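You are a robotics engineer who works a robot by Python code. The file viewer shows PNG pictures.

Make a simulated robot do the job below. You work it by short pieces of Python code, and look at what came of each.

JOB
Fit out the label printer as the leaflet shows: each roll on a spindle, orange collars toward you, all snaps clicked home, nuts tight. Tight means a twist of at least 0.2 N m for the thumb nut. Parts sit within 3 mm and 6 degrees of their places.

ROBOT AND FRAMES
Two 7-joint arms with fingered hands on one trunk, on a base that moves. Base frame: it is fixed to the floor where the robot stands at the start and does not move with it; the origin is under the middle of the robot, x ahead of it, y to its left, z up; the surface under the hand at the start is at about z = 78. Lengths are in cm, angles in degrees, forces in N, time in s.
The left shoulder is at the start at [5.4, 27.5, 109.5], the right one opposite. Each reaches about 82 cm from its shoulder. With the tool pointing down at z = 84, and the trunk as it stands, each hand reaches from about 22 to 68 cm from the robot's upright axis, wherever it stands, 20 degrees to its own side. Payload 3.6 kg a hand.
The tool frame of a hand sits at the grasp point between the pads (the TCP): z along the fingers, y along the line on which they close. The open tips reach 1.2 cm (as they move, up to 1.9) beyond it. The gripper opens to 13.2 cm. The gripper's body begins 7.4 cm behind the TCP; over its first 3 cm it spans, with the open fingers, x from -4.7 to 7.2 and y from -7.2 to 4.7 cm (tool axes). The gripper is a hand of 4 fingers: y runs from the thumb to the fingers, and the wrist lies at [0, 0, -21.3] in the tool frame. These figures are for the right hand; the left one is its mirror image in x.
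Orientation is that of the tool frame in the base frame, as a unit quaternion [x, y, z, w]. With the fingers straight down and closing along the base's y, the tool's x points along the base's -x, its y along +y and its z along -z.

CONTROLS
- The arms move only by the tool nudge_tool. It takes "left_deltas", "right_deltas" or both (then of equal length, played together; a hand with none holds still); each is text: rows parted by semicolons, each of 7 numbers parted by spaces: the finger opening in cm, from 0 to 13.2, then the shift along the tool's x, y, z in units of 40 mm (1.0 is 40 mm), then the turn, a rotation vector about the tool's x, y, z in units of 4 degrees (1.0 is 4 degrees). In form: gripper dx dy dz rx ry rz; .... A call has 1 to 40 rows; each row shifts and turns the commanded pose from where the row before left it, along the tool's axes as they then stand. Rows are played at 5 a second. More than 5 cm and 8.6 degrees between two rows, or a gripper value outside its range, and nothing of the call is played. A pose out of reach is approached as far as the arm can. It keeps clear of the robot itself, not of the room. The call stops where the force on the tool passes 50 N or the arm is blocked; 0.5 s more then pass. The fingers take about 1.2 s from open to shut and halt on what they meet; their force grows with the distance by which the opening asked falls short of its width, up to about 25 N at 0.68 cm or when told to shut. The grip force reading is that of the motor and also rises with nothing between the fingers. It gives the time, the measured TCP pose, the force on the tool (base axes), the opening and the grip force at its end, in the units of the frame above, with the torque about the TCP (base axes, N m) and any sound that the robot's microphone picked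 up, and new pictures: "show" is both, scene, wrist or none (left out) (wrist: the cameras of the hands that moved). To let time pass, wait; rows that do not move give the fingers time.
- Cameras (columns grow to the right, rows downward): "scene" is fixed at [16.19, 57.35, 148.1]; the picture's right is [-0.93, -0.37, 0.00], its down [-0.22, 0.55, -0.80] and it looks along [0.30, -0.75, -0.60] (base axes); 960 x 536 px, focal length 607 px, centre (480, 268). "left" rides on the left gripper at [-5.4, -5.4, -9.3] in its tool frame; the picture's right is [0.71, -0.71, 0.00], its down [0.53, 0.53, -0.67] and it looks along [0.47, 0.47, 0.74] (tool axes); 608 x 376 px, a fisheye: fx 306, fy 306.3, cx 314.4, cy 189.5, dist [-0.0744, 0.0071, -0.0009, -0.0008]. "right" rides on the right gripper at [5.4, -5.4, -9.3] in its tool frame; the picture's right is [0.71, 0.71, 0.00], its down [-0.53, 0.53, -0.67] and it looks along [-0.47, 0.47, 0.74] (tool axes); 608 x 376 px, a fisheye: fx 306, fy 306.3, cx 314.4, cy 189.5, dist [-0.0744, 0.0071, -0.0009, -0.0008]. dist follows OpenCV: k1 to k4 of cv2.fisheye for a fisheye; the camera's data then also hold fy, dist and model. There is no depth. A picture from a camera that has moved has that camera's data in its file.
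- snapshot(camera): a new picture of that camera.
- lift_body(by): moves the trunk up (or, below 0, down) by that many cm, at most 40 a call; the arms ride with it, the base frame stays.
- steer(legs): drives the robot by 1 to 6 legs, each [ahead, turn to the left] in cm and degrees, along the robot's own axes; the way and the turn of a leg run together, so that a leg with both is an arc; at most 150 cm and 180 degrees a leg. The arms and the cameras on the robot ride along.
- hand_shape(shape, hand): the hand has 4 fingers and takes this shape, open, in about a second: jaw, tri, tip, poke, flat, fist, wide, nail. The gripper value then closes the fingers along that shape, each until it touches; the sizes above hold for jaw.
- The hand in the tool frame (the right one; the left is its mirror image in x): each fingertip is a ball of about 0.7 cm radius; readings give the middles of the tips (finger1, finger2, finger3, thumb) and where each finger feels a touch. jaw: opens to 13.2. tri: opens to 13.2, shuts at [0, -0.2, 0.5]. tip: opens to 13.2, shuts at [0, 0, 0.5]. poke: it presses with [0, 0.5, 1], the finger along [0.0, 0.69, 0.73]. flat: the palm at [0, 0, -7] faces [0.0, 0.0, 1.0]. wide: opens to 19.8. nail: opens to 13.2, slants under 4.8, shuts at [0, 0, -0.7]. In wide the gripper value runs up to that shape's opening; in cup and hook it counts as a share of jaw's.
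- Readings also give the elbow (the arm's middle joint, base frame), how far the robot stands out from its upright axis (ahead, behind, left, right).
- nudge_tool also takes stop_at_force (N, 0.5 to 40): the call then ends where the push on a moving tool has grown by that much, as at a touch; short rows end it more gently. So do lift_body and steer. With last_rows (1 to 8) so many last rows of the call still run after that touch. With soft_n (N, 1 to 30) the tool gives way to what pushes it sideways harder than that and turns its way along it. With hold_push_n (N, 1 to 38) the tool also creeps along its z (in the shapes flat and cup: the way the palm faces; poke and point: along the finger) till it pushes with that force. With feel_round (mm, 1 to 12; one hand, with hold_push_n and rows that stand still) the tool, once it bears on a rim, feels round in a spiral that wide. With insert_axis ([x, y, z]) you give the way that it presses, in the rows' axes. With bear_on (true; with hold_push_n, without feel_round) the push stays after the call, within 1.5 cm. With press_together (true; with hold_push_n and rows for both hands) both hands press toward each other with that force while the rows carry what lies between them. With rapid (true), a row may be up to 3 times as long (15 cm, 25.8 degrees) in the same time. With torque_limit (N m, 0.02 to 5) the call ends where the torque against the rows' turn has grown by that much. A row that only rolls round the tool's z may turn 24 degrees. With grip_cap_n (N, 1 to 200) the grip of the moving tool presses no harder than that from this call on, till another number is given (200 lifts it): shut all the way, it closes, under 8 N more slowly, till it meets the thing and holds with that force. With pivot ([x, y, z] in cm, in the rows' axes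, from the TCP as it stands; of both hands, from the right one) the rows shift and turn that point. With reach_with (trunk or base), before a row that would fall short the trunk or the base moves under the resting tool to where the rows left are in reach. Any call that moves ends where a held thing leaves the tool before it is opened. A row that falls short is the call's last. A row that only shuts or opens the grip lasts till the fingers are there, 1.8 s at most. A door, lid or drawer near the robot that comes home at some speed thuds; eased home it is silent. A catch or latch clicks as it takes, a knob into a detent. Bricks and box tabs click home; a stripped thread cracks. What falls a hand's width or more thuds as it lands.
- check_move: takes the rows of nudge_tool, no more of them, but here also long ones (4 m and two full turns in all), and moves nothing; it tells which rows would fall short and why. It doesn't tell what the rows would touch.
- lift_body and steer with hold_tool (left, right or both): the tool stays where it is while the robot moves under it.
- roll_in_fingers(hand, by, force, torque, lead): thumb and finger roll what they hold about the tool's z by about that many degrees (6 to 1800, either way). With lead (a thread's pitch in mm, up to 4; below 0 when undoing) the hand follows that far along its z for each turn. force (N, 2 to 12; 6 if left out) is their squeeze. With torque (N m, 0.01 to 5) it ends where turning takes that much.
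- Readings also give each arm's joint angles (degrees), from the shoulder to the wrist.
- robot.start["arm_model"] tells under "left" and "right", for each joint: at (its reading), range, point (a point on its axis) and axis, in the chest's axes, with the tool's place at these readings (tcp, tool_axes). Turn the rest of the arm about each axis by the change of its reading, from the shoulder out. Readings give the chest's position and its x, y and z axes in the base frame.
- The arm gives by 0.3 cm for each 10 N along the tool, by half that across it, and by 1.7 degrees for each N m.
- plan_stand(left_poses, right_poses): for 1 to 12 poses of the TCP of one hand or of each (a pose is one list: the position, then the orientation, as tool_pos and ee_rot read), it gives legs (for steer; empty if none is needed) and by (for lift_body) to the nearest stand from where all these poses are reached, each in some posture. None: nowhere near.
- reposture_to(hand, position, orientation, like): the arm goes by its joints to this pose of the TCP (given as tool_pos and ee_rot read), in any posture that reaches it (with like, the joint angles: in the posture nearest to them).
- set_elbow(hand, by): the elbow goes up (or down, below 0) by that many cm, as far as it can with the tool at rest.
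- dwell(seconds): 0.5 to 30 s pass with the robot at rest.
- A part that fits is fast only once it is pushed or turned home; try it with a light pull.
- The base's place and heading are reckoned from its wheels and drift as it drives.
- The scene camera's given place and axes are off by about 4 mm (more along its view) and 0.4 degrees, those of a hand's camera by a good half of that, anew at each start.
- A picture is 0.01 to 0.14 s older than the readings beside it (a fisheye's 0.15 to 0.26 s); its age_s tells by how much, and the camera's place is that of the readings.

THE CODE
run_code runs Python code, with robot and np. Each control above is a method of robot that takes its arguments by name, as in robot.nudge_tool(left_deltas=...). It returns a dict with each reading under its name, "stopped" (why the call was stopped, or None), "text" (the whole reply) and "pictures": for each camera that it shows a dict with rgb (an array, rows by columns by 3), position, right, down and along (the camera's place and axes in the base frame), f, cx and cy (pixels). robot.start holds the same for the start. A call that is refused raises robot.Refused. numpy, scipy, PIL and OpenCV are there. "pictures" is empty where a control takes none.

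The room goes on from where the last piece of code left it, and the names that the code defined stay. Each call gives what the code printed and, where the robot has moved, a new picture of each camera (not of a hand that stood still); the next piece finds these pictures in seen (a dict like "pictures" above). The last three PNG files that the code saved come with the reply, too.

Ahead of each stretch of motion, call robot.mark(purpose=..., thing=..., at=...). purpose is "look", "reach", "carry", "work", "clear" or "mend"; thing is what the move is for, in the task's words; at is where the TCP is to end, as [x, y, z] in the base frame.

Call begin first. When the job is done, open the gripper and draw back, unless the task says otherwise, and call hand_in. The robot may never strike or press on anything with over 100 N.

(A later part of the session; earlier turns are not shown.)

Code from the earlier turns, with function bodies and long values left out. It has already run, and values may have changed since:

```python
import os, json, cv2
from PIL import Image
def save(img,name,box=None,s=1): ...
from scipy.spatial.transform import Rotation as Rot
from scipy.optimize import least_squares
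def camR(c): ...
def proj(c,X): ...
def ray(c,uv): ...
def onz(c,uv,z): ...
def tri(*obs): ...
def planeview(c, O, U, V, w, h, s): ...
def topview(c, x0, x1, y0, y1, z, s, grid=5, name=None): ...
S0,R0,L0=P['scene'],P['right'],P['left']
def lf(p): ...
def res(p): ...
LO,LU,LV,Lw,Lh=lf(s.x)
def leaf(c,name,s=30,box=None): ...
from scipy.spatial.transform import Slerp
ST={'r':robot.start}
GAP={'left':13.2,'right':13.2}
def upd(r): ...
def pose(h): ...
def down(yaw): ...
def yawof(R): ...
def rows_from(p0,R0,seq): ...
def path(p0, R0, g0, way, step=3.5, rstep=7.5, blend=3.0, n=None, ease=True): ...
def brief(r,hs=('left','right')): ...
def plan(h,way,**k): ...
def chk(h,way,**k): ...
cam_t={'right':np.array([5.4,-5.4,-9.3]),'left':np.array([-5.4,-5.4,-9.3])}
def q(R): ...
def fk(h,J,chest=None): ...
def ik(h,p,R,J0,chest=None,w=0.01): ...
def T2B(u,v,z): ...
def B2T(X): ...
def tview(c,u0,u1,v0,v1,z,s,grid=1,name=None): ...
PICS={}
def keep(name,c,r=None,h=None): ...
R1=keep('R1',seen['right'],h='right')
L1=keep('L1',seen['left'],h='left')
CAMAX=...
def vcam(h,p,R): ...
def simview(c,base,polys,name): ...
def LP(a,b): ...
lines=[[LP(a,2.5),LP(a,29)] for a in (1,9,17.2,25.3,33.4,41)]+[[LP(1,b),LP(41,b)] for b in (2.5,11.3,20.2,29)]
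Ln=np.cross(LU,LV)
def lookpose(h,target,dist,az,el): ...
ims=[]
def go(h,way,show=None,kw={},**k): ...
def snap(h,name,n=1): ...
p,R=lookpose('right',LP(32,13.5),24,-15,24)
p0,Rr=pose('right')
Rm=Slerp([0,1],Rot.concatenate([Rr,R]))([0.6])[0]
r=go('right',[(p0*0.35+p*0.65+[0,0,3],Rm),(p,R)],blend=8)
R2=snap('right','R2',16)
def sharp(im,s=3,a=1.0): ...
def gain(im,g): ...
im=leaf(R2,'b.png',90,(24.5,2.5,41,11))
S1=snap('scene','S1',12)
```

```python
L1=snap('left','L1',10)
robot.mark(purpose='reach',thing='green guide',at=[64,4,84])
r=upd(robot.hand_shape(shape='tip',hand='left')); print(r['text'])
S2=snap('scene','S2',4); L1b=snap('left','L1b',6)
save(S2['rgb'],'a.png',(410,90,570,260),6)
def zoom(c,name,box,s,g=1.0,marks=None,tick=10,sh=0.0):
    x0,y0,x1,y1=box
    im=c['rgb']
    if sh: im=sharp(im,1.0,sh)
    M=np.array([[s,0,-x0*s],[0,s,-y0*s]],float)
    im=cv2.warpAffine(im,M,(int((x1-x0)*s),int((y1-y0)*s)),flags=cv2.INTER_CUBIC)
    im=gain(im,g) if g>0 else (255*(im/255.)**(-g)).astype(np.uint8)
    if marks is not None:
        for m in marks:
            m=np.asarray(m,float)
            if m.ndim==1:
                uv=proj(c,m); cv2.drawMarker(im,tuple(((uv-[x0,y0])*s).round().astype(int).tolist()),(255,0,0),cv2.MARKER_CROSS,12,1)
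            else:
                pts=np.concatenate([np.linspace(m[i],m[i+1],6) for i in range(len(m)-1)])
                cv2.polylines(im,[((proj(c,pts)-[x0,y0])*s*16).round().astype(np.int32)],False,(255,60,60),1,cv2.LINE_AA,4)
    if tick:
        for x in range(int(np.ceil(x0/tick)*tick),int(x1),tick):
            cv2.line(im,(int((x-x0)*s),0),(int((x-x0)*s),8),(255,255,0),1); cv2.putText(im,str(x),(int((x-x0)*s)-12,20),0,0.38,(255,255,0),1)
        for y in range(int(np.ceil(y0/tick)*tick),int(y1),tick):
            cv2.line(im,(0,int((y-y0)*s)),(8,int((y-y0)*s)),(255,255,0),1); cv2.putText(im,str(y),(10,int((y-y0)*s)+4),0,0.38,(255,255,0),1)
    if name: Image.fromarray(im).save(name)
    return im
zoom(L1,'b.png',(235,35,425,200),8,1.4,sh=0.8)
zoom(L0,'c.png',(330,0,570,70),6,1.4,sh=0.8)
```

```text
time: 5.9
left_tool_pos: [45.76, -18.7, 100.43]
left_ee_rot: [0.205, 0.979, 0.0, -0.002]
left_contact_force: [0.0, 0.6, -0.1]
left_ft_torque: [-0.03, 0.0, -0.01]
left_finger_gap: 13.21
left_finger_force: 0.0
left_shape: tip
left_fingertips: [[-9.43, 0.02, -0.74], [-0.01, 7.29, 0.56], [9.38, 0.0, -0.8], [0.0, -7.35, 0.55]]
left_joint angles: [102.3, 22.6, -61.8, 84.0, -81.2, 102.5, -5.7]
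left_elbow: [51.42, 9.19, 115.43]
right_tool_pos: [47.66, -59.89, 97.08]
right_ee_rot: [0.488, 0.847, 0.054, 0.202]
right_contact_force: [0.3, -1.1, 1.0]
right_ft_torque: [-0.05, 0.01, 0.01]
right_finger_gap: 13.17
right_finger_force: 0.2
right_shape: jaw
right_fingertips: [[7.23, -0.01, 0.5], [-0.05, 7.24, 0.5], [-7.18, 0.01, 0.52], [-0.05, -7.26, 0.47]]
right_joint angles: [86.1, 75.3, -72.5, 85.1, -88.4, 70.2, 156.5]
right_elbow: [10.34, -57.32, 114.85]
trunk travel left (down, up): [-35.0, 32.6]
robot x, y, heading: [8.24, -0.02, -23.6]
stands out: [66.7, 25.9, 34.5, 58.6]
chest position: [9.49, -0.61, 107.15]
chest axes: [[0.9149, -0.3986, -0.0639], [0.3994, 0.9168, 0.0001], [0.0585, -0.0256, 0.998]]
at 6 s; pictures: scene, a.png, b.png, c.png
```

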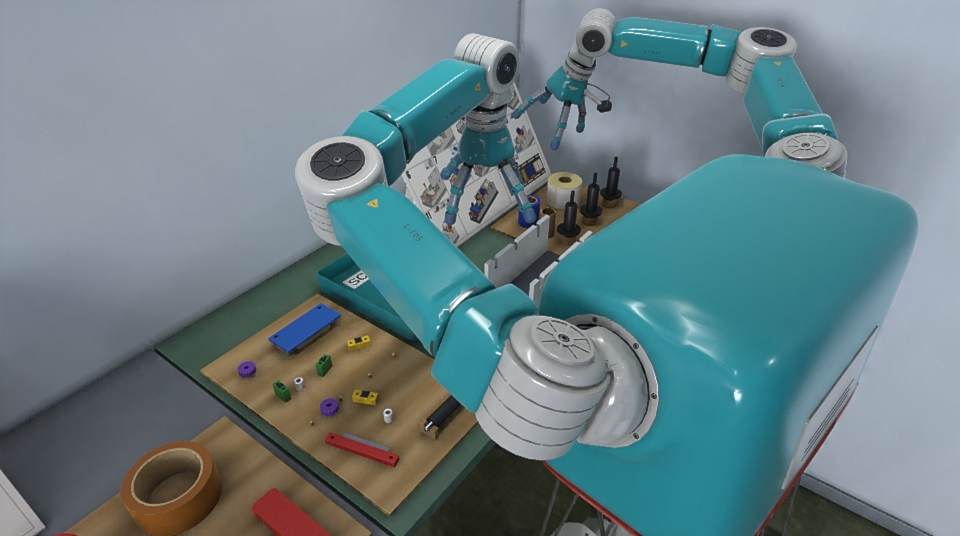

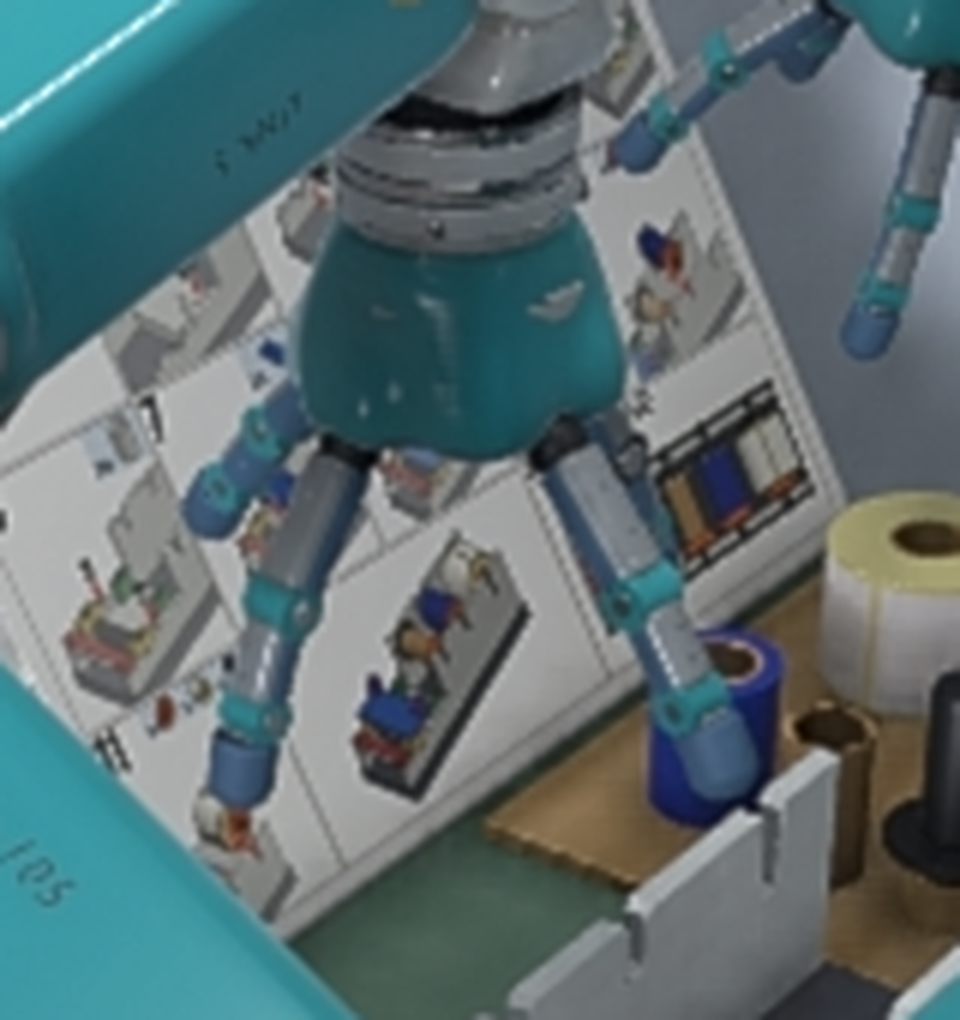

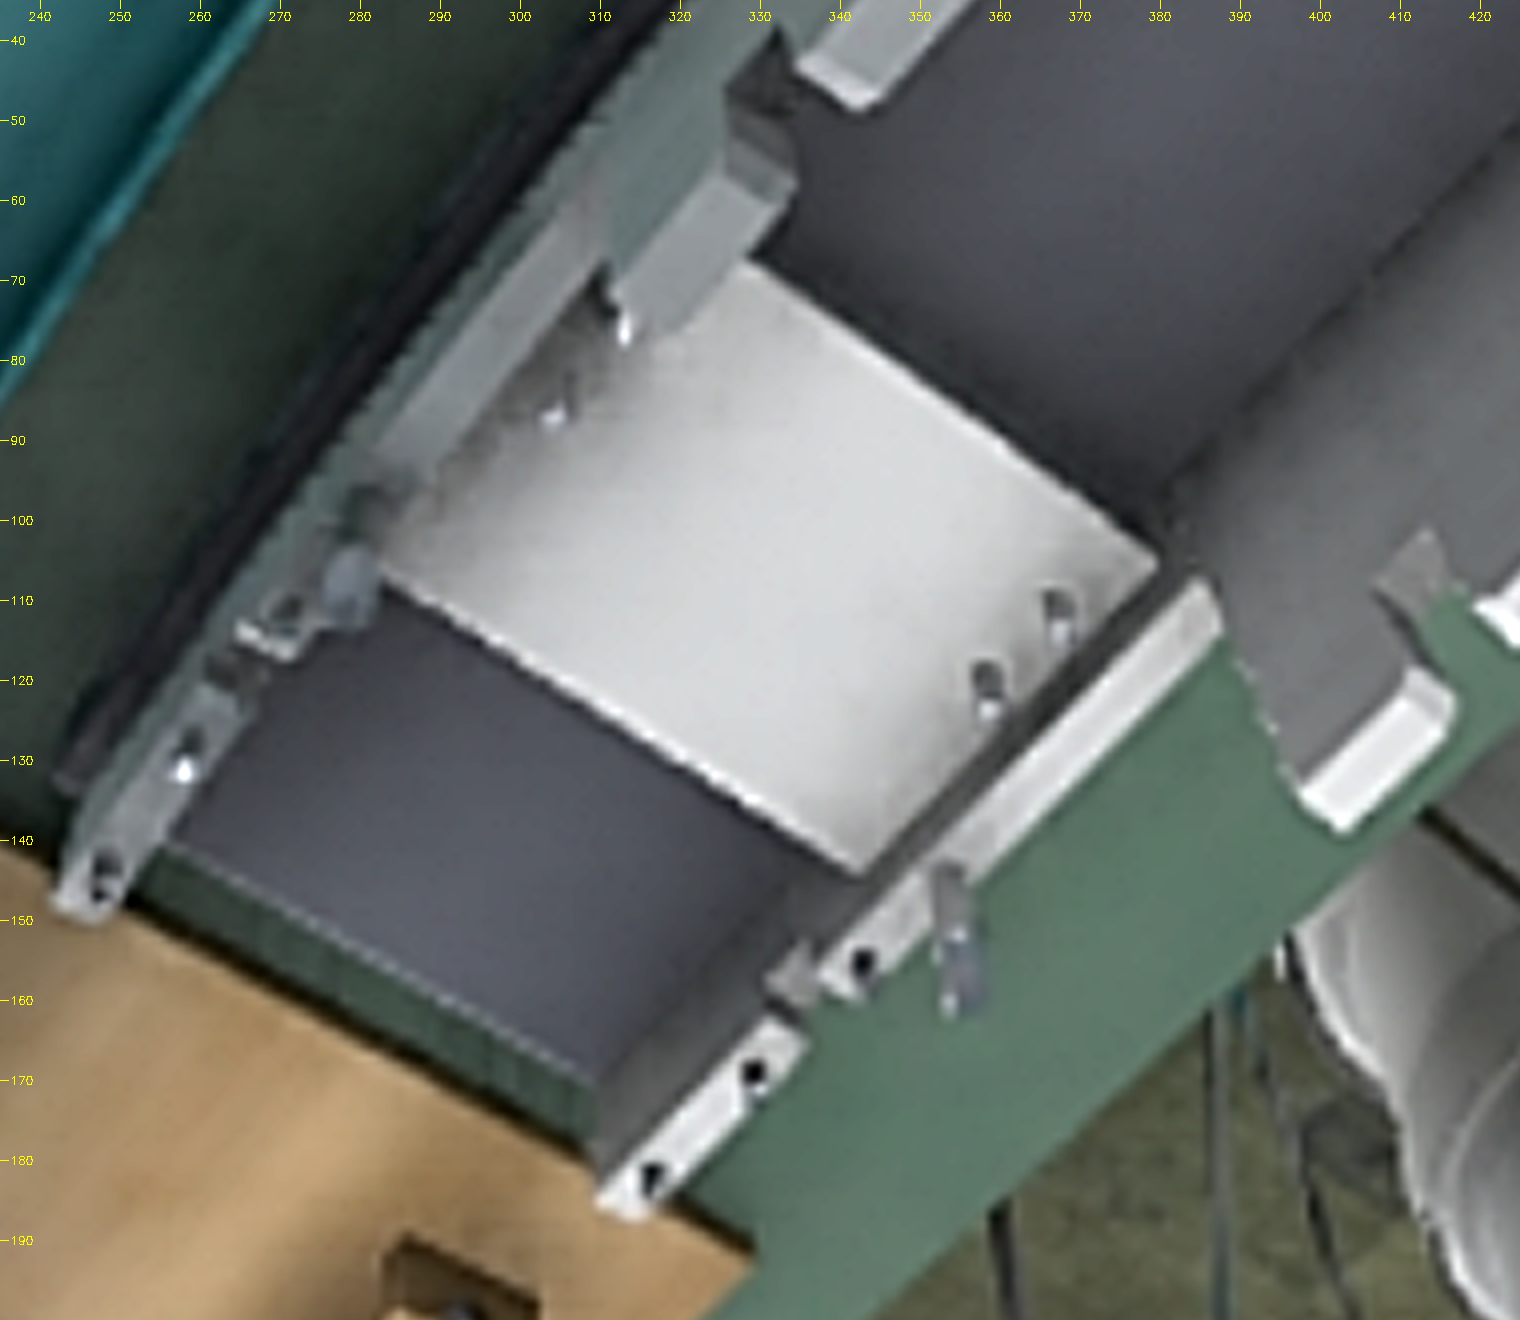

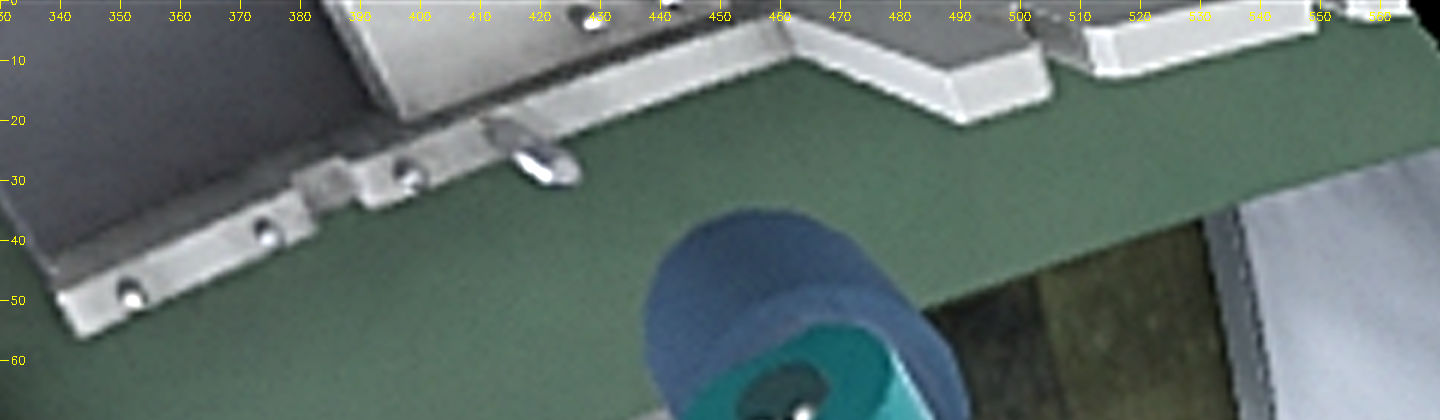

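```python
zoom(R0,'a.png',(335,85,435,195),12,1.5,sh=0.8,tick=5)
zoom(S1,'b.png',(265,330,385,420),12,1.3,sh=0.8,tick=5)
a=zoom(L0,None,(65,0,145,70),10,1.5,sh=0.8,tick=5); b=zoom(R0,None,(320,200,400,270),10,1.5,sh=0.8,tick=5)
Image.fromarray(np.hstack([a,b])).save('c.png')
```

```text
at 6 s; pictures: a.png, b.png, c.png
```

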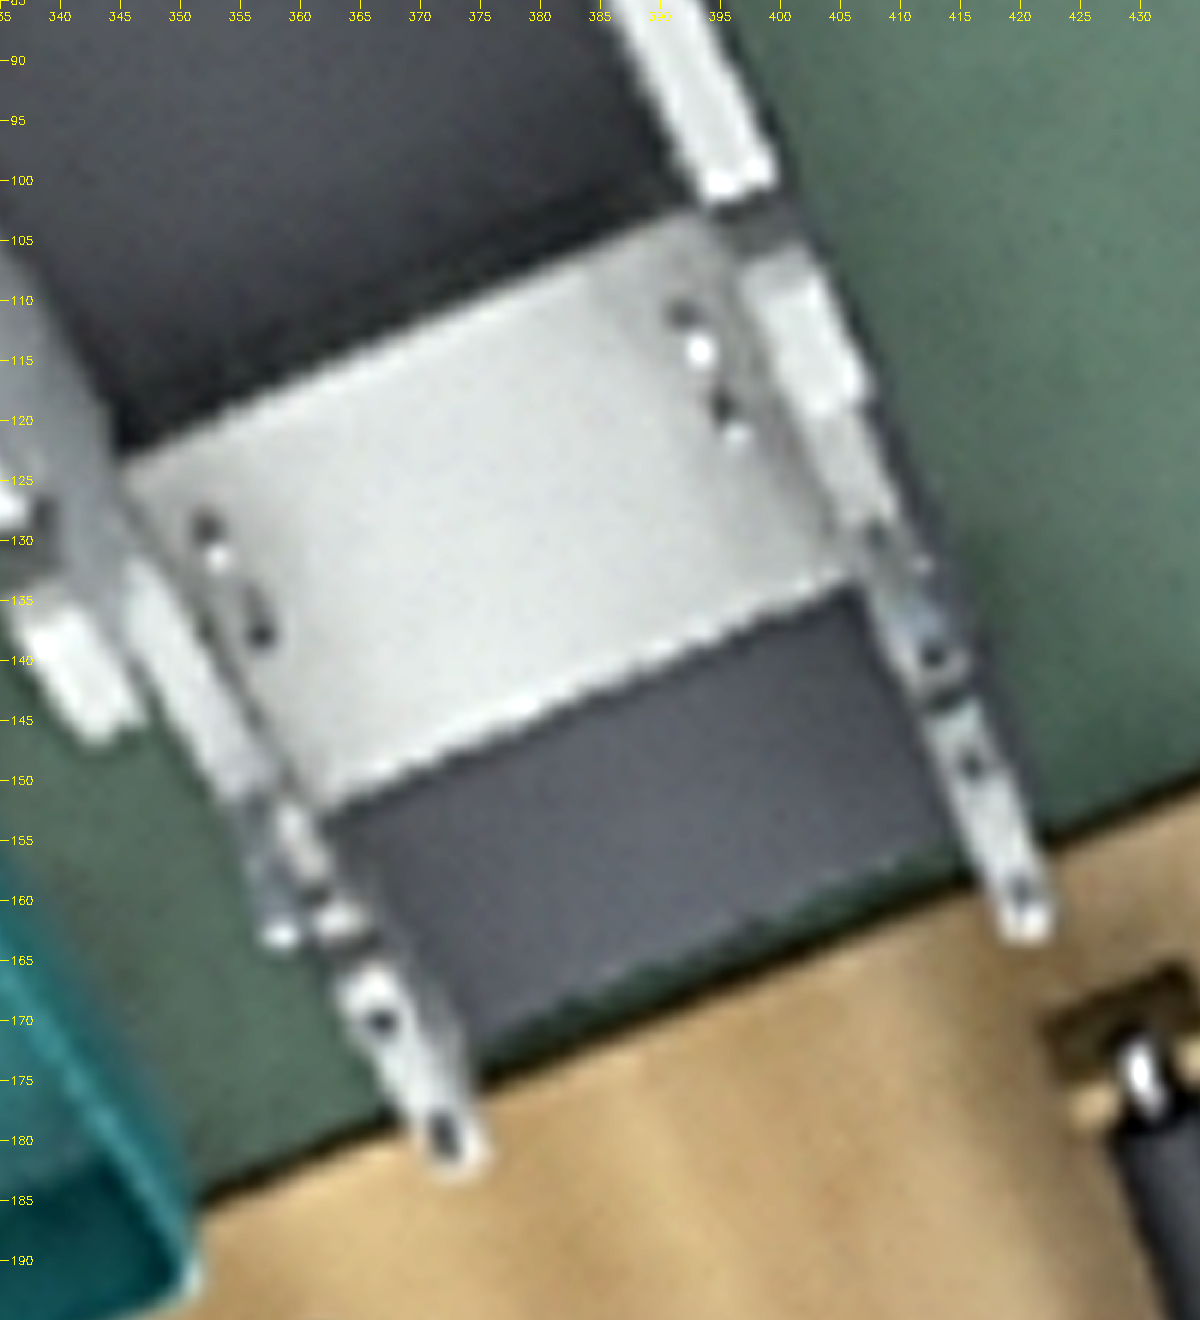

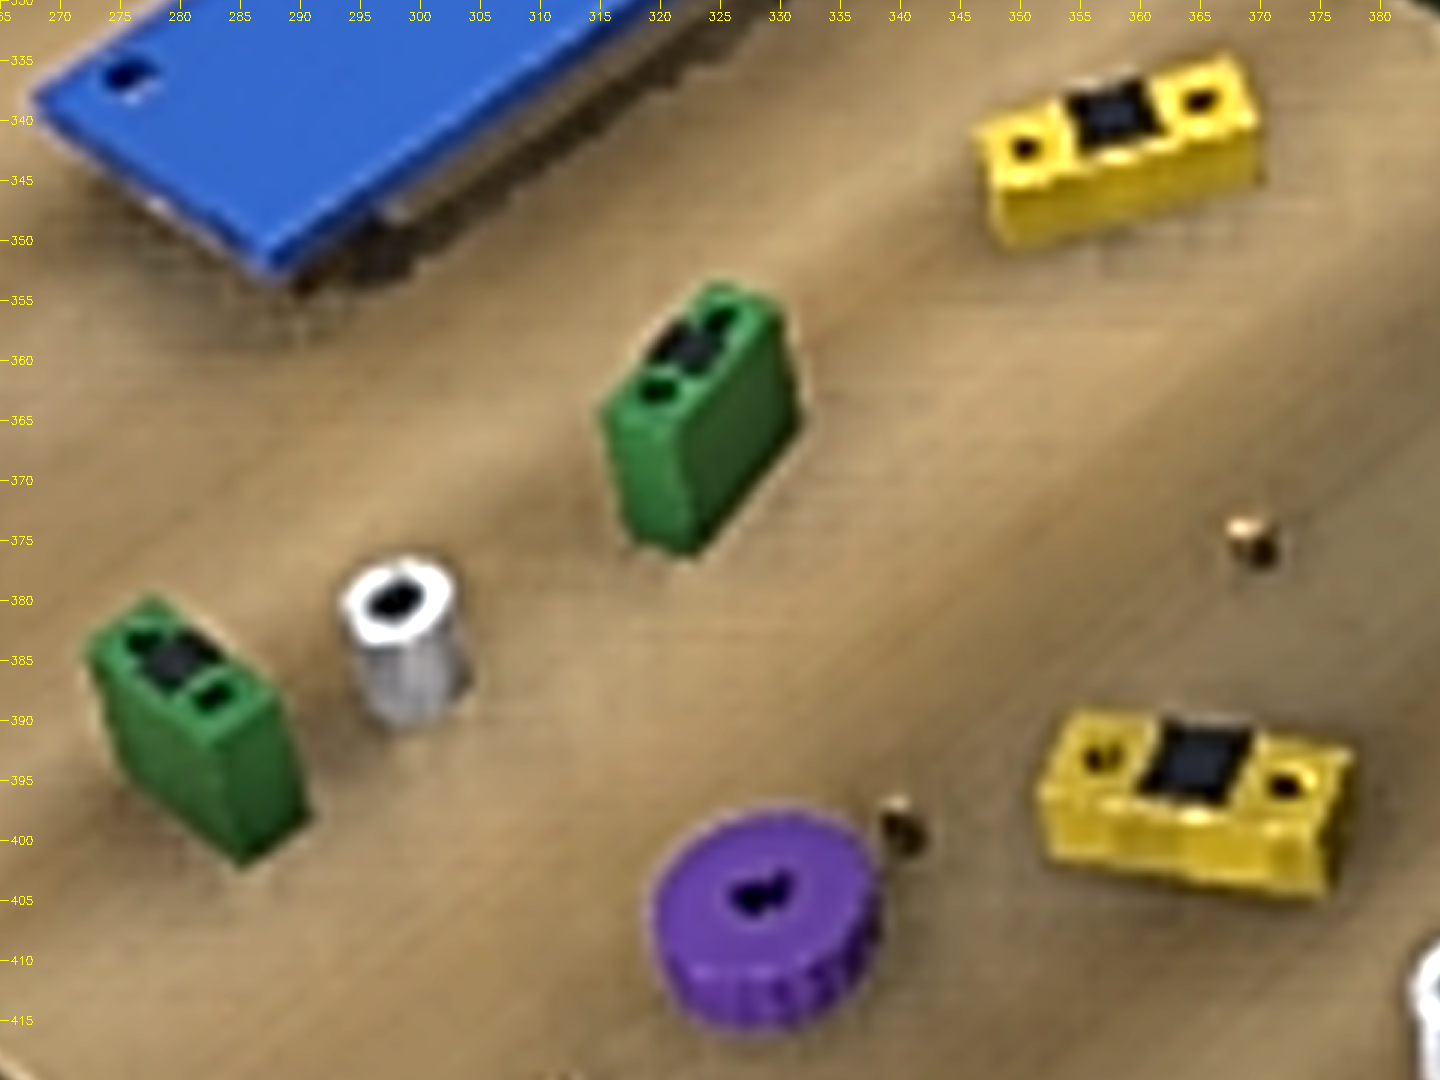

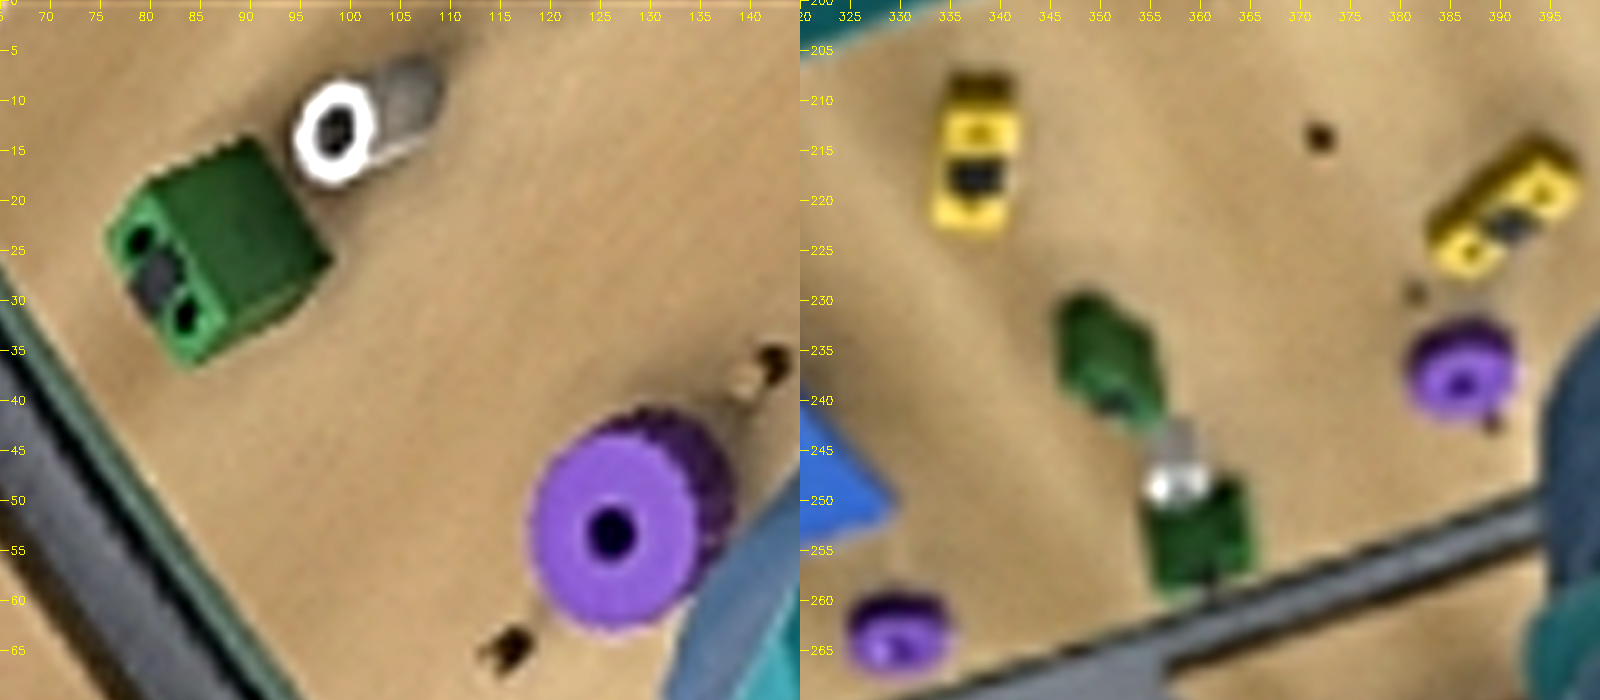

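```python
from types import SimpleNamespace as NS
PAR={}  # name: [value, prior mean, prior sigma]
def par(n,v,s=50.):
    if n not in PAR: PAR[n]=[float(v),float(v),s]
    else: PAR[n][1]=float(v); PAR[n][2]=s; PAR[n][0]=float(v)
for cn,sp,sr in (('left',0.15,0.2),('right',0.15,0.2),('scene',0.4,0.4)):
    for k in 'xyz': par(cn+'_t'+k,0,sp); par(cn+'_r'+k,0,sr)
par('ox',0,1);par('oy',0,1);par('oa',0,1)
PRE={'S0','S1','S2','R0','L0'}
OBS=[]
def V(): return {k:v[0] for k,v in PAR.items()}
def ccam(name,d=None):
    d=d or V(); c=dict(PICS[name]); h=c.get('hand','scene'); R=camR(c)
    t=np.array([d[h+'_t'+k] for k in 'xyz']); w=np.radians([d[h+'_r'+k] for k in 'xyz'])
    pos=np.array(c['position'])+R@t; R=R@Rot.from_rotvec(w).as_matrix()
    if name in PRE or h=='scene':
        Q=Rot.from_euler('z',d['oa'],degrees=True).as_matrix(); pos=Q@pos+[d['ox'],d['oy'],0]; R=Q@R
    if name+'_dx' in d: pos=pos+[d[name+'_dx'],d[name+'_dy'],d[name+'_dz']]
    c.update(position=pos,right=R[:,0],down=R[:,1],along=R[:,2]); return c
def env(d):
    e=dict(d); e['np']=np
    def loc(x,y,yaw,a,b,z):
        s,c=np.sin(np.radians(yaw)),np.cos(np.radians(yaw)); return np.array([x+c*a-s*b,y+s*a+c*b,z])
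    e['F']=lambda a,b,z: loc(d['fx'],d['fy'],d['fa'],a,b,z)
    e['O']=lambda n,a,b,z: loc(d[n+'_x'],d[n+'_y'],d[n+'_a'],a,b,z)
    e['Q']=lambda n: np.array([d[n+'_x'],d[n+'_y'],d[n+'_z']])
    return e
def E(s): return eval(s,env(V()))
def ob(pic,lst,off=(0,0),s=1,sig=0.6):
    for ex,uv in lst: OBS.append((pic,ex,np.array(off)+np.array(uv,float)/s,sig,compile(ex,'e','eval')))
def pt(n,x,y,z): par(n+'_x',x);par(n+'_y',y);par(n+'_z',z)
def obj(n,x,y,a): par(n+'_x',x);par(n+'_y',y);par(n+'_a',a,90)
SIG={}
def solve(show=1.2):
    names=list(PAR); x0=np.array([PAR[n][0] for n in names]); m=np.array([PAR[n][1] for n in names]); sg=np.array([PAR[n][2] for n in names])
    pics=sorted({o[0] for o in OBS}); grp={p:[o for o in OBS if o[0]==p] for p in pics}
    def f(x,raw=False):
        d=dict(zip(names,x)); e=env(d); out=[]; rr=[]
        for p in pics:
            c=ccam(p,d); X=np.array([eval(o[4],e) for o in grp[p]]); r=proj(c,X)-np.array([o[2] for o in grp[p]])
            out.append((r/np.array([o[3] for o in grp[p]])[:,None]).ravel()); rr+=list(zip(grp[p],r))
        if raw: return rr
        return np.concatenate(out+[(x-m)/sg])
    s=least_squares(f,x0,loss='soft_l1',f_scale=2,x_scale='jac',max_nfev=40)
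    C=np.linalg.pinv(s.jac.T@s.jac)
    for i,n in enumerate(names): PAR[n][0]=s.x[i]; SIG[n]=np.sqrt(C[i,i])
    rr=f(s.x,True); print('rms',np.sqrt(np.mean([r@r for o,r in rr])/2).round(2),'n',len(rr))
    for o,r in rr:
        if np.linalg.norm(r)>show*o[3]/0.6: print('   ',o[0],o[1],r.round(1))
def pp(*pref): print('; '.join(f'{n}={PAR[n][0]:.2f}±{SIG.get(n,0):.2f}' for n in PAR if any(n.startswith(p) for p in pref)))
par('fx',41.2);par('fy',-17.5);par('fa',-15)
for n,v in dict(wi=4.1,wo=4.9,zl=82.5,zd=81.5,zt=88,bF=9.9,bD0=3.5,bD1=-2,bT=-2.3,bS=2.9,zS=85.5,ga=3.4,gb=0.75,zgp=82.2,bR=9.2,bY0=6.9,bY1=4.6,zwp=83,zB=78.5).items(): par(n,v,3)
# L1
ob('L1',[('F(-wi,bF,zl)',(597,1200)),('F(-wo,bF,zl)',(637,1222)),('F(wo,bF,zl)',(53,903)),('F(wi,bF,zl)',(97,925)),('F(-wi,bD0,zd)',(860,875)),('F(-wi,bD1,zd)',(1160,563)),
 ('F(-wi,bT,zt)',(1299,795)),('F(-wo,bT,zt)',(1343,832)),('F(-wi,bT,zl)',(1200,578)),('F(-(wi+wo)/2,bS,zS)',(962,990)),('F((wi+wo)/2,bS,zS)',(350,600)),
 ('F(-ga,gb,zgp)',(990,705)),('F(-ga,-gb,zgp)',(1060,632)),('F(ga,gb,zgp)',(555,415)),('F(ga,-gb,zgp)',(622,330)),
 ('F(-(wi+wo)/2,bR,zwp)',(655,1185)),('F(-(wi+wo)/2,bY0,zwp)',(756,1080)),('F(-(wi+wo)/2,bY1,zwp)',(865,970)),('F((wi+wo)/2,bY0,zwp)',(184,770)),('F((wi+wo)/2,bR,zwp)',(103,882))],(235,35),8)
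ob('L0',[('F(-wi,bF,zl)',(57,291)),('F(-wo,bF,zl)',(82,339)),('F(-wi,bD0,zd)',(407,120)),('F(-wi,bT,zt)',(947,70)),('F(-wo,bT,zt)',(963,124)),('F(-wi,bT,zl)',(775,14)),('F(-wo,bT,zl)',(793,58)),
 ('F(-(wi+wo)/2,bS,zS)',(562,172)),('F(-ga,gb,zgp)',(592,18)),('F(-(wi+wo)/2,bR,zwp)',(134,298)),('F(-(wi+wo)/2,bY0,zwp)',(269,237)),('F(-(wi+wo)/2,bY1,zwp)',(411,179))],(330,0),6)
ob('R0',[('F(-(wi+wo)/2,bF,zl)',(1030,940)),('F((wi+wo)/2,bF,zl)',(465,1172)),('F(-wi,bD0,zd)',(855,572)),('F(wi,bD0,zd)',(322,812)),('F(wi,bD1,zd)',(120,468)),('F(-wi,bD1,zd)',(700,208)),
 ('F(-(wi+wo)/2,bT,zt)',(843,408)),('F((wi+wo)/2,bT,zt)',(118,735)),('F((wi+wo)/2,bS,zS)',(280,932)),('F(-ga,gb,zgp)',(735,432)),('F(-ga,-gb,zgp)',(700,348)),('F(ga,-gb,zgp)',(218,555)),('F(ga,gb,zgp)',(260,635)),
 ('F(-(wi+wo)/2,bR,zwp)',(1022,890)),('F((wi+wo)/2,bR,zwp)',(444,1138)),('F(-(wi+wo)/2,bY0,zwp)',(972,765)),('F((wi+wo)/2,bY0,zwp)',(382,1020))],(335,85),12)
ob('S0',[('F((wi+wo)/2,bS,zS)',(162,548)),('F(wi,bT,zt)',(289,385)),('F(wo,bT,zt)',(267,378)),('F(-wi,bT,zt)',(538,497)),('F(-wo,bT,zt)',(560,505)),('F(ga,-gb,zgp)',(272,580)),('F(ga,gb,zgp)',(243,607))],(440-.42,200-.42),6,0.8)
obj('gA',63.5,4.5,-70);obj('gB',66,12.5,-10)
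for n,v in dict(gl=1.3,gw=0.55,gh=2.4,yl=1.8,yw=0.7,yh=1.2,nh=1.2,sh=2.0).items(): par(n,v,1)
pt('nA',58,11,80);pt('spA',65,9,80.5);obj('yA',54,7.5,0);obj('yB',62,-1,40)
ob('S1',[('O("gA",gb,0,zB+gh)',(718,320)),('O("gA",-gb,0,zB+gh)',(658,392)),('O("gA",-gl,gw,zB+gh)',(600,408)),('O("gA",-gl,-gw,zB+gh)',(675,425)),('O("gA",gl,-gw,zB+gh)',(782,298)),('O("gA",gl,gw,zB+gh)',(712,280)),('O("gA",-gl,-gw,zB)',(697,558)),('O("gA",gl,-gw,zB)',(805,425)),('O("gA",-gl,gw,zB)',(625,538)),
 ('O("gB",gb,0,zB+gh)',(145,640)),('O("gB",-gb,0,zB+gh)',(212,695)),('O("gB",gl,gw,zB+gh)',(85,643)),('O("gB",gl,-gw,zB+gh)',(155,595)),('O("gB",-gl,gw,zB+gh)',(210,740)),('O("gB",-gl,-gw,zB+gh)',(278,692)),('O("gB",-gl,gw,zB)',(243,867)),('O("gB",-gl,-gw,zB)',(313,818)),
 ('Q("nA")',(760,893)),('Q("spA")',(397,600)),('O("yA",0,0,zB+yh)',(1197,763)),('O("yB",0,0,zB+yh)',(1112,116)),('O("yA",(bY0-bY1)/2,0,zB+yh)',(1101,757)),('O("yA",-(bY0-bY1)/2,0,zB+yh)',(1285,785)),('O("yB",(bY0-bY1)/2,0,zB+yh)',(1025,148)),('O("yB",-(bY0-bY1)/2,0,zB+yh)',(1200,101))],(265,330),12)
ob('L0',[('O("gB",gb,0,zB+gh)',(140,240)),('O("gB",-gb,0,zB+gh)',(186,315)),('O("gB",gl,-gw,zB)',(252,137)),('O("gB",-gl,-gw,zB)',(334,262)),('O("gB",-gl,gw,zB+gh)',(183,370)),('O("gB",gl,gw,zB+gh)',(103,232)),('Q("nA")',(611,535)),('Q("spA")',(336,132))],(65,0),10)
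ob('R0',[('Q("nA")',(662,384)),('Q("spA")',(378,485)),('O("yA",0,0,zB+yh)',(708,225)),('O("yB",0,0,zB+yh)',(175,177)),('O("gA",0,0,zB+gh)',(315,403))],(320,200),10)
solve(); pp('f','w','z','b','g','y','n','s','o','left','right')
```

```text
rms 0.33 n 94
    L1 F((wi+wo)/2,bY0,zwp) [ 0.7 -1.6]
left_tx=0.10±0.15; left_rx=0.04±0.15; left_ty=-0.05±0.13; left_ry=0.17±0.16; left_tz=-0.02±0.13; left_rz=0.20±0.16; right_tx=0.02±0.13; right_rx=-0.16±0.15; right_ty=0.06±0.14; right_ry=0.13±0.15; right_tz=0.07±0.14; right_rz=0.04±0.17; scene_tx=-0.00±0.34; scene_rx=-0.05±0.21; scene_ty=0.05±0.34; scene_ry=-0.03±0.20; scene_tz=-0.30±0.40; scene_rz=0.26±0.20; ox=0.05±0.09; oy=0.08±0.19; oa=0.31±0.22; fx=41.79±0.15; fy=-14.90±0.17; fa=-15.03±0.23; wi=4.14±0.03; wo=4.92±0.04; zl=83.00±0.21; zd=82.00±0.22; zt=88.31±0.19; bF=10.30±0.07; bD0=4.10±0.06; bD1=-2.01±0.06; bT=-2.45±0.04; bS=2.90±0.05; zS=85.72±0.20; ga=3.38±0.03; gb=0.68±0.02; zgp=82.87±0.21; bR=9.31±0.07; bY0=7.03±0.06; bY1=4.63±0.06; zwp=83.36±0.21; zB=79.03±0.24; gA_x=63.20±0.23; gA_y=5.21±0.24; gA_a=-89.76±1.75; gB_x=66.00±0.25; gB_y=12.03±0.26; gB_a=-18.03±1.23; gl=1.26±0.03; gw=0.51±0.02; gh=2.30±0.06; yl=1.80±1.00; yw=0.70±1.00; yh=1.13±0.12; nh=1.20±1.00; sh=2.00±1.00; nA_x=58.05±0.23; nA_y=11.78±0.25; nA_z=80.31±0.23; spA_x=64.76±0.25; spA_y=9.58±0.25; spA_z=80.53±0.24; yA_x=54.28±0.21; yA_y=8.04±0.23; yA_a=10.45±3.71; yB_x=61.21±0.22; yB_y=-1.54±0.23; yB_a=44.04±5.05
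at 6 s; pictures: none, as the robot has not moved
```

```python
g=E('O("gA",0,0,zB+gh)'); print(g)
Rg=down(-98)
way=[(g+[-4,-5,11],Slerp([0,1],Rot.concatenate([pose('left')[1],Rg]))([0.8])[0],4.5),(g+[0,0,5.5],Rg,3.2)]
chk('left',way,blend=6)
robot.mark(purpose='reach',thing='green guide',at=(g+[0,0,0.05]).round(1).tolist())
r=go('left',way,blend=6); print(r['left_fingertips'],r['chest position'])
L2=snap('left','L2',8)
def boxm(n,l,w,z0,z1):
    e=env(V()); O=e['O']; c=[(l,w),(l,-w),(-l,-w),(-l,w),(l,w)]
    return [np.array([O(n,a,b,z) for a,b in c]) for z in (z0,z1)]+[np.array([O(n,a,b,z0),O(n,a,b,z1)]) for a,b in c[:4]]
d=V()
zoom(ccam('L2'),'a.png',(180,20,460,260),5,1.3,marks=boxm('gA',d['gl'],d['gw'],d['zB'],d['zB']+d['gh'])+boxm('gB',d['gl'],d['gw'],d['zB'],d['zB']+d['gh'])+[E('Q("spA")'),E('Q("nA")')])
```

```text
[63.2   5.21 81.32]
every row is in reach
left fingertips at the last pose, as now bent (base frame): [[61.9, -4.1, 87.9], [70.4, 4.2, 86.6], [64.4, 14.5, 87.9], [55.9, 6.2, 86.6]]
t 9.6 stopped: None
  left [63.07, 5.21, 87.06] yaw -97.7 z [0.001, -0.004, -1.0] F [0.3, 0.5, 0.1] T [0.0, 0.0, 0.0] gap 3.12 grip 0.0 J [74.9, 62.0, -63.8, 101.3, -90.6, 90.8, -109.5]
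  extra {"left joints allow a turn about the tool's z of": [60.0, -280.0]}
[[-9.28, -0.06, -0.68], [0.11, 2.2, 0.48], [9.62, 0.0, -0.9], [0.1, -2.24, 0.55]] [9.73, -0.57, 107.02]
at 10 s; pictures: scene, left, a.png
```

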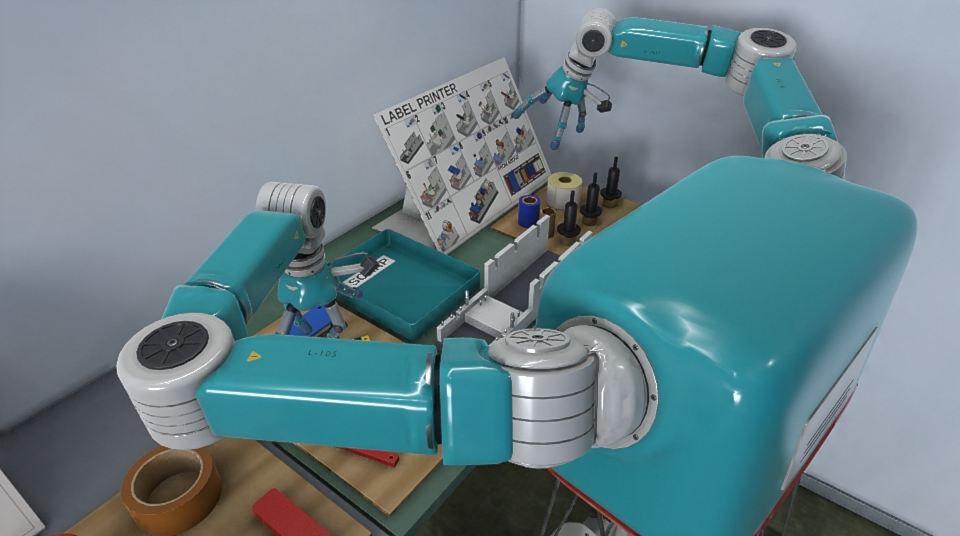

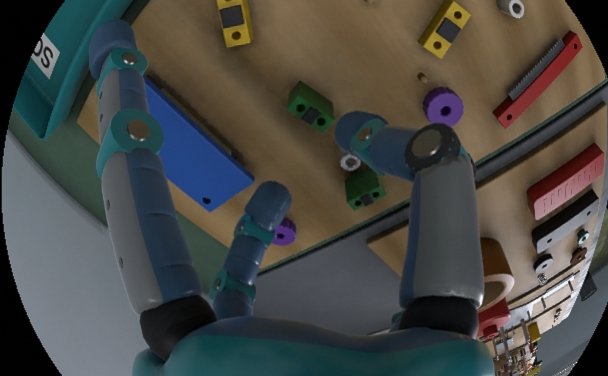

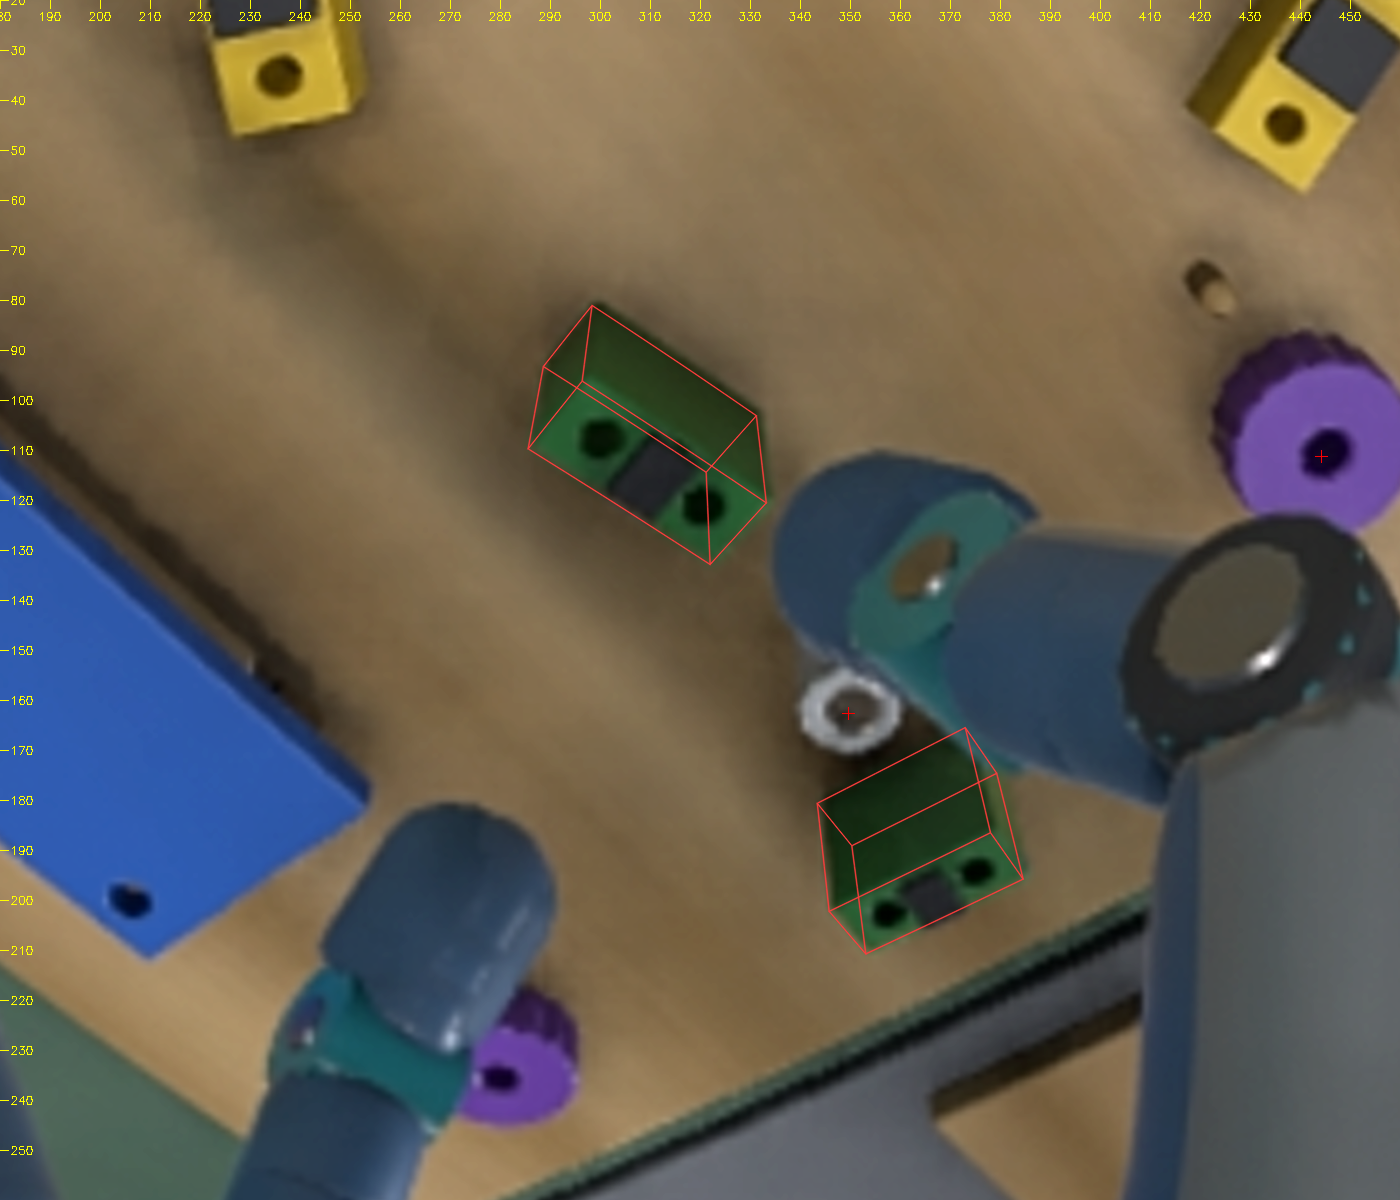

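```python
def blob(pic,uv,rad=6,dark=True,ch=None):
    im=PICS[pic]['rgb'].astype(float); g=im.max(2) if ch is None else im[...,ch]
    uv=np.array(uv,float); S=6
    for it in range(3):
        M=np.array([[S,0,(rad-uv[0])*S],[0,S,(rad-uv[1])*S]]); n=int(2*rad*S)+1
        w=cv2.warpAffine(g,M,(n,n),flags=cv2.INTER_CUBIC); w=w if dark else -w
        yy,xx=np.mgrid[:n,:n]; rr=np.hypot(xx-rad*S,yy-rad*S)/S
        lo=np.percentile(w[rr<rad*0.4],20); hi=np.percentile(w[(rr>rad*0.8)&(rr<rad)],40)
        m=((w<(lo+hi)/2)&(rr<rad)).astype(np.uint8); k,lab=cv2.connectedComponents(m)
        l=np.bincount(lab[(rr<rad*0.4)&(m>0)]).argmax(); m=lab==l
        uv=uv+np.array([xx[m].mean(),yy[m].mean()])/S-rad
    return uv,2*np.sqrt(m.sum()/np.pi)/S
def obb(pic,lst,rad=6,sig=0.3,**k):
    for ex,uv in lst:
        if uv is None: uv=proj(ccam(pic),E(ex))
        u,dm=blob(pic,uv,rad,**k); c=ccam(pic); print(ex,u.round(2),'dia cm %.2f'%(dm/306*np.linalg.norm(E(ex)-c['position']))); ob(pic,[(ex,u)],sig=sig)
S3=snap('scene','S3',8)
pt('nB',73.5,11,80.3);pt('spB',49,10,80.5);obj('rb',50,16,0);obj('bp',72,0,75)
par('rh',0.8,1);par('rl',5.2,1);par('rw',0.7,1);par('zP',80.5,2);par('pl',5.3,1);par('pb0',-0.75,1);par('pb1',4.0,1)
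obb('L2',[('O("gA",gb,0,zB+gh)',None),('O("gA",-gb,0,zB+gh)',None),('O("gB",gb,0,zB+gh)',None),('O("gB",-gb,0,zB+gh)',None),('Q("spA")',None),('Q("nB")',(280,235.6))],rad=5.5)
obb('L2',[('Q("nA")',None),('O("yA",(bY0-bY1)/2,0,zB+yh)',(437,44.7)),('O("yB",(bY0-bY1)/2,0,zB+yh)',(236,35.2))],rad=7.5)
ob('L2',[('O("gA",gl,-gw,zB)',(592,304)),('O("gA",-gl,-gw,zB)',(758,412)),('O("gA",gl,gw,zB+gh)',(527,449)),('O("gA",-gl,gw,zB+gh)',(711,563)),('O("gA",-gl,-gw,zB+gh)',(772,497)),
 ('O("gB",gl,gw,zB+gh)',(866,952)),('O("gB",-gl,gw,zB+gh)',(1025,876)),('O("gB",gl,-gw,zB)',(818,803)),
 ('O("yB",yl,yw,zB+yh)',(232,137)),('O("yB",yl,-yw,zB+yh)',(352,110)),('O("yA",yl,yw,zB+yh)',(1305,193)),('O("yA",yl,-yw,zB+yh)',(1213,130)),('O("yA",yl,-yw,zB)',(1185,103))],(180,20),5)
a=zoom(ccam('S3'),'a.png',(425,255,545,355),12,1.2,sh=0.8,tick=5)
zoom(ccam('L2'),'b.png',(400,0,600,140),7,1.3)
zoom(ccam('S1'),'c.png',(230,295,470,475),6.5,1.3,sh=0.6)
```

```text
O("gA",gb,0,zB+gh) [300.3  107.83] dia cm 0.43
O("gA",-gb,0,zB+gh) [320.57 121.13] dia cm 0.43
O("gB",gb,0,zB+gh) [357.81 202.65] dia cm 0.40
O("gB",-gb,0,zB+gh) [375.26 194.28] dia cm 0.39
Q("spA") [350.35 162.1 ] dia cm 0.55
Q("nB") [280.   235.68] dia cm 0.49
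Q("nA") [445.18 110.58] dia cm 0.61
O("yA",(bY0-bY1)/2,0,zB+yh) [437.03  44.84] dia cm 0.46
O("yB",(bY0-bY1)/2,0,zB+yh) [235.87  35.18] dia cm 0.48
at 10 s; pictures: a.png, b.png, c.png
```

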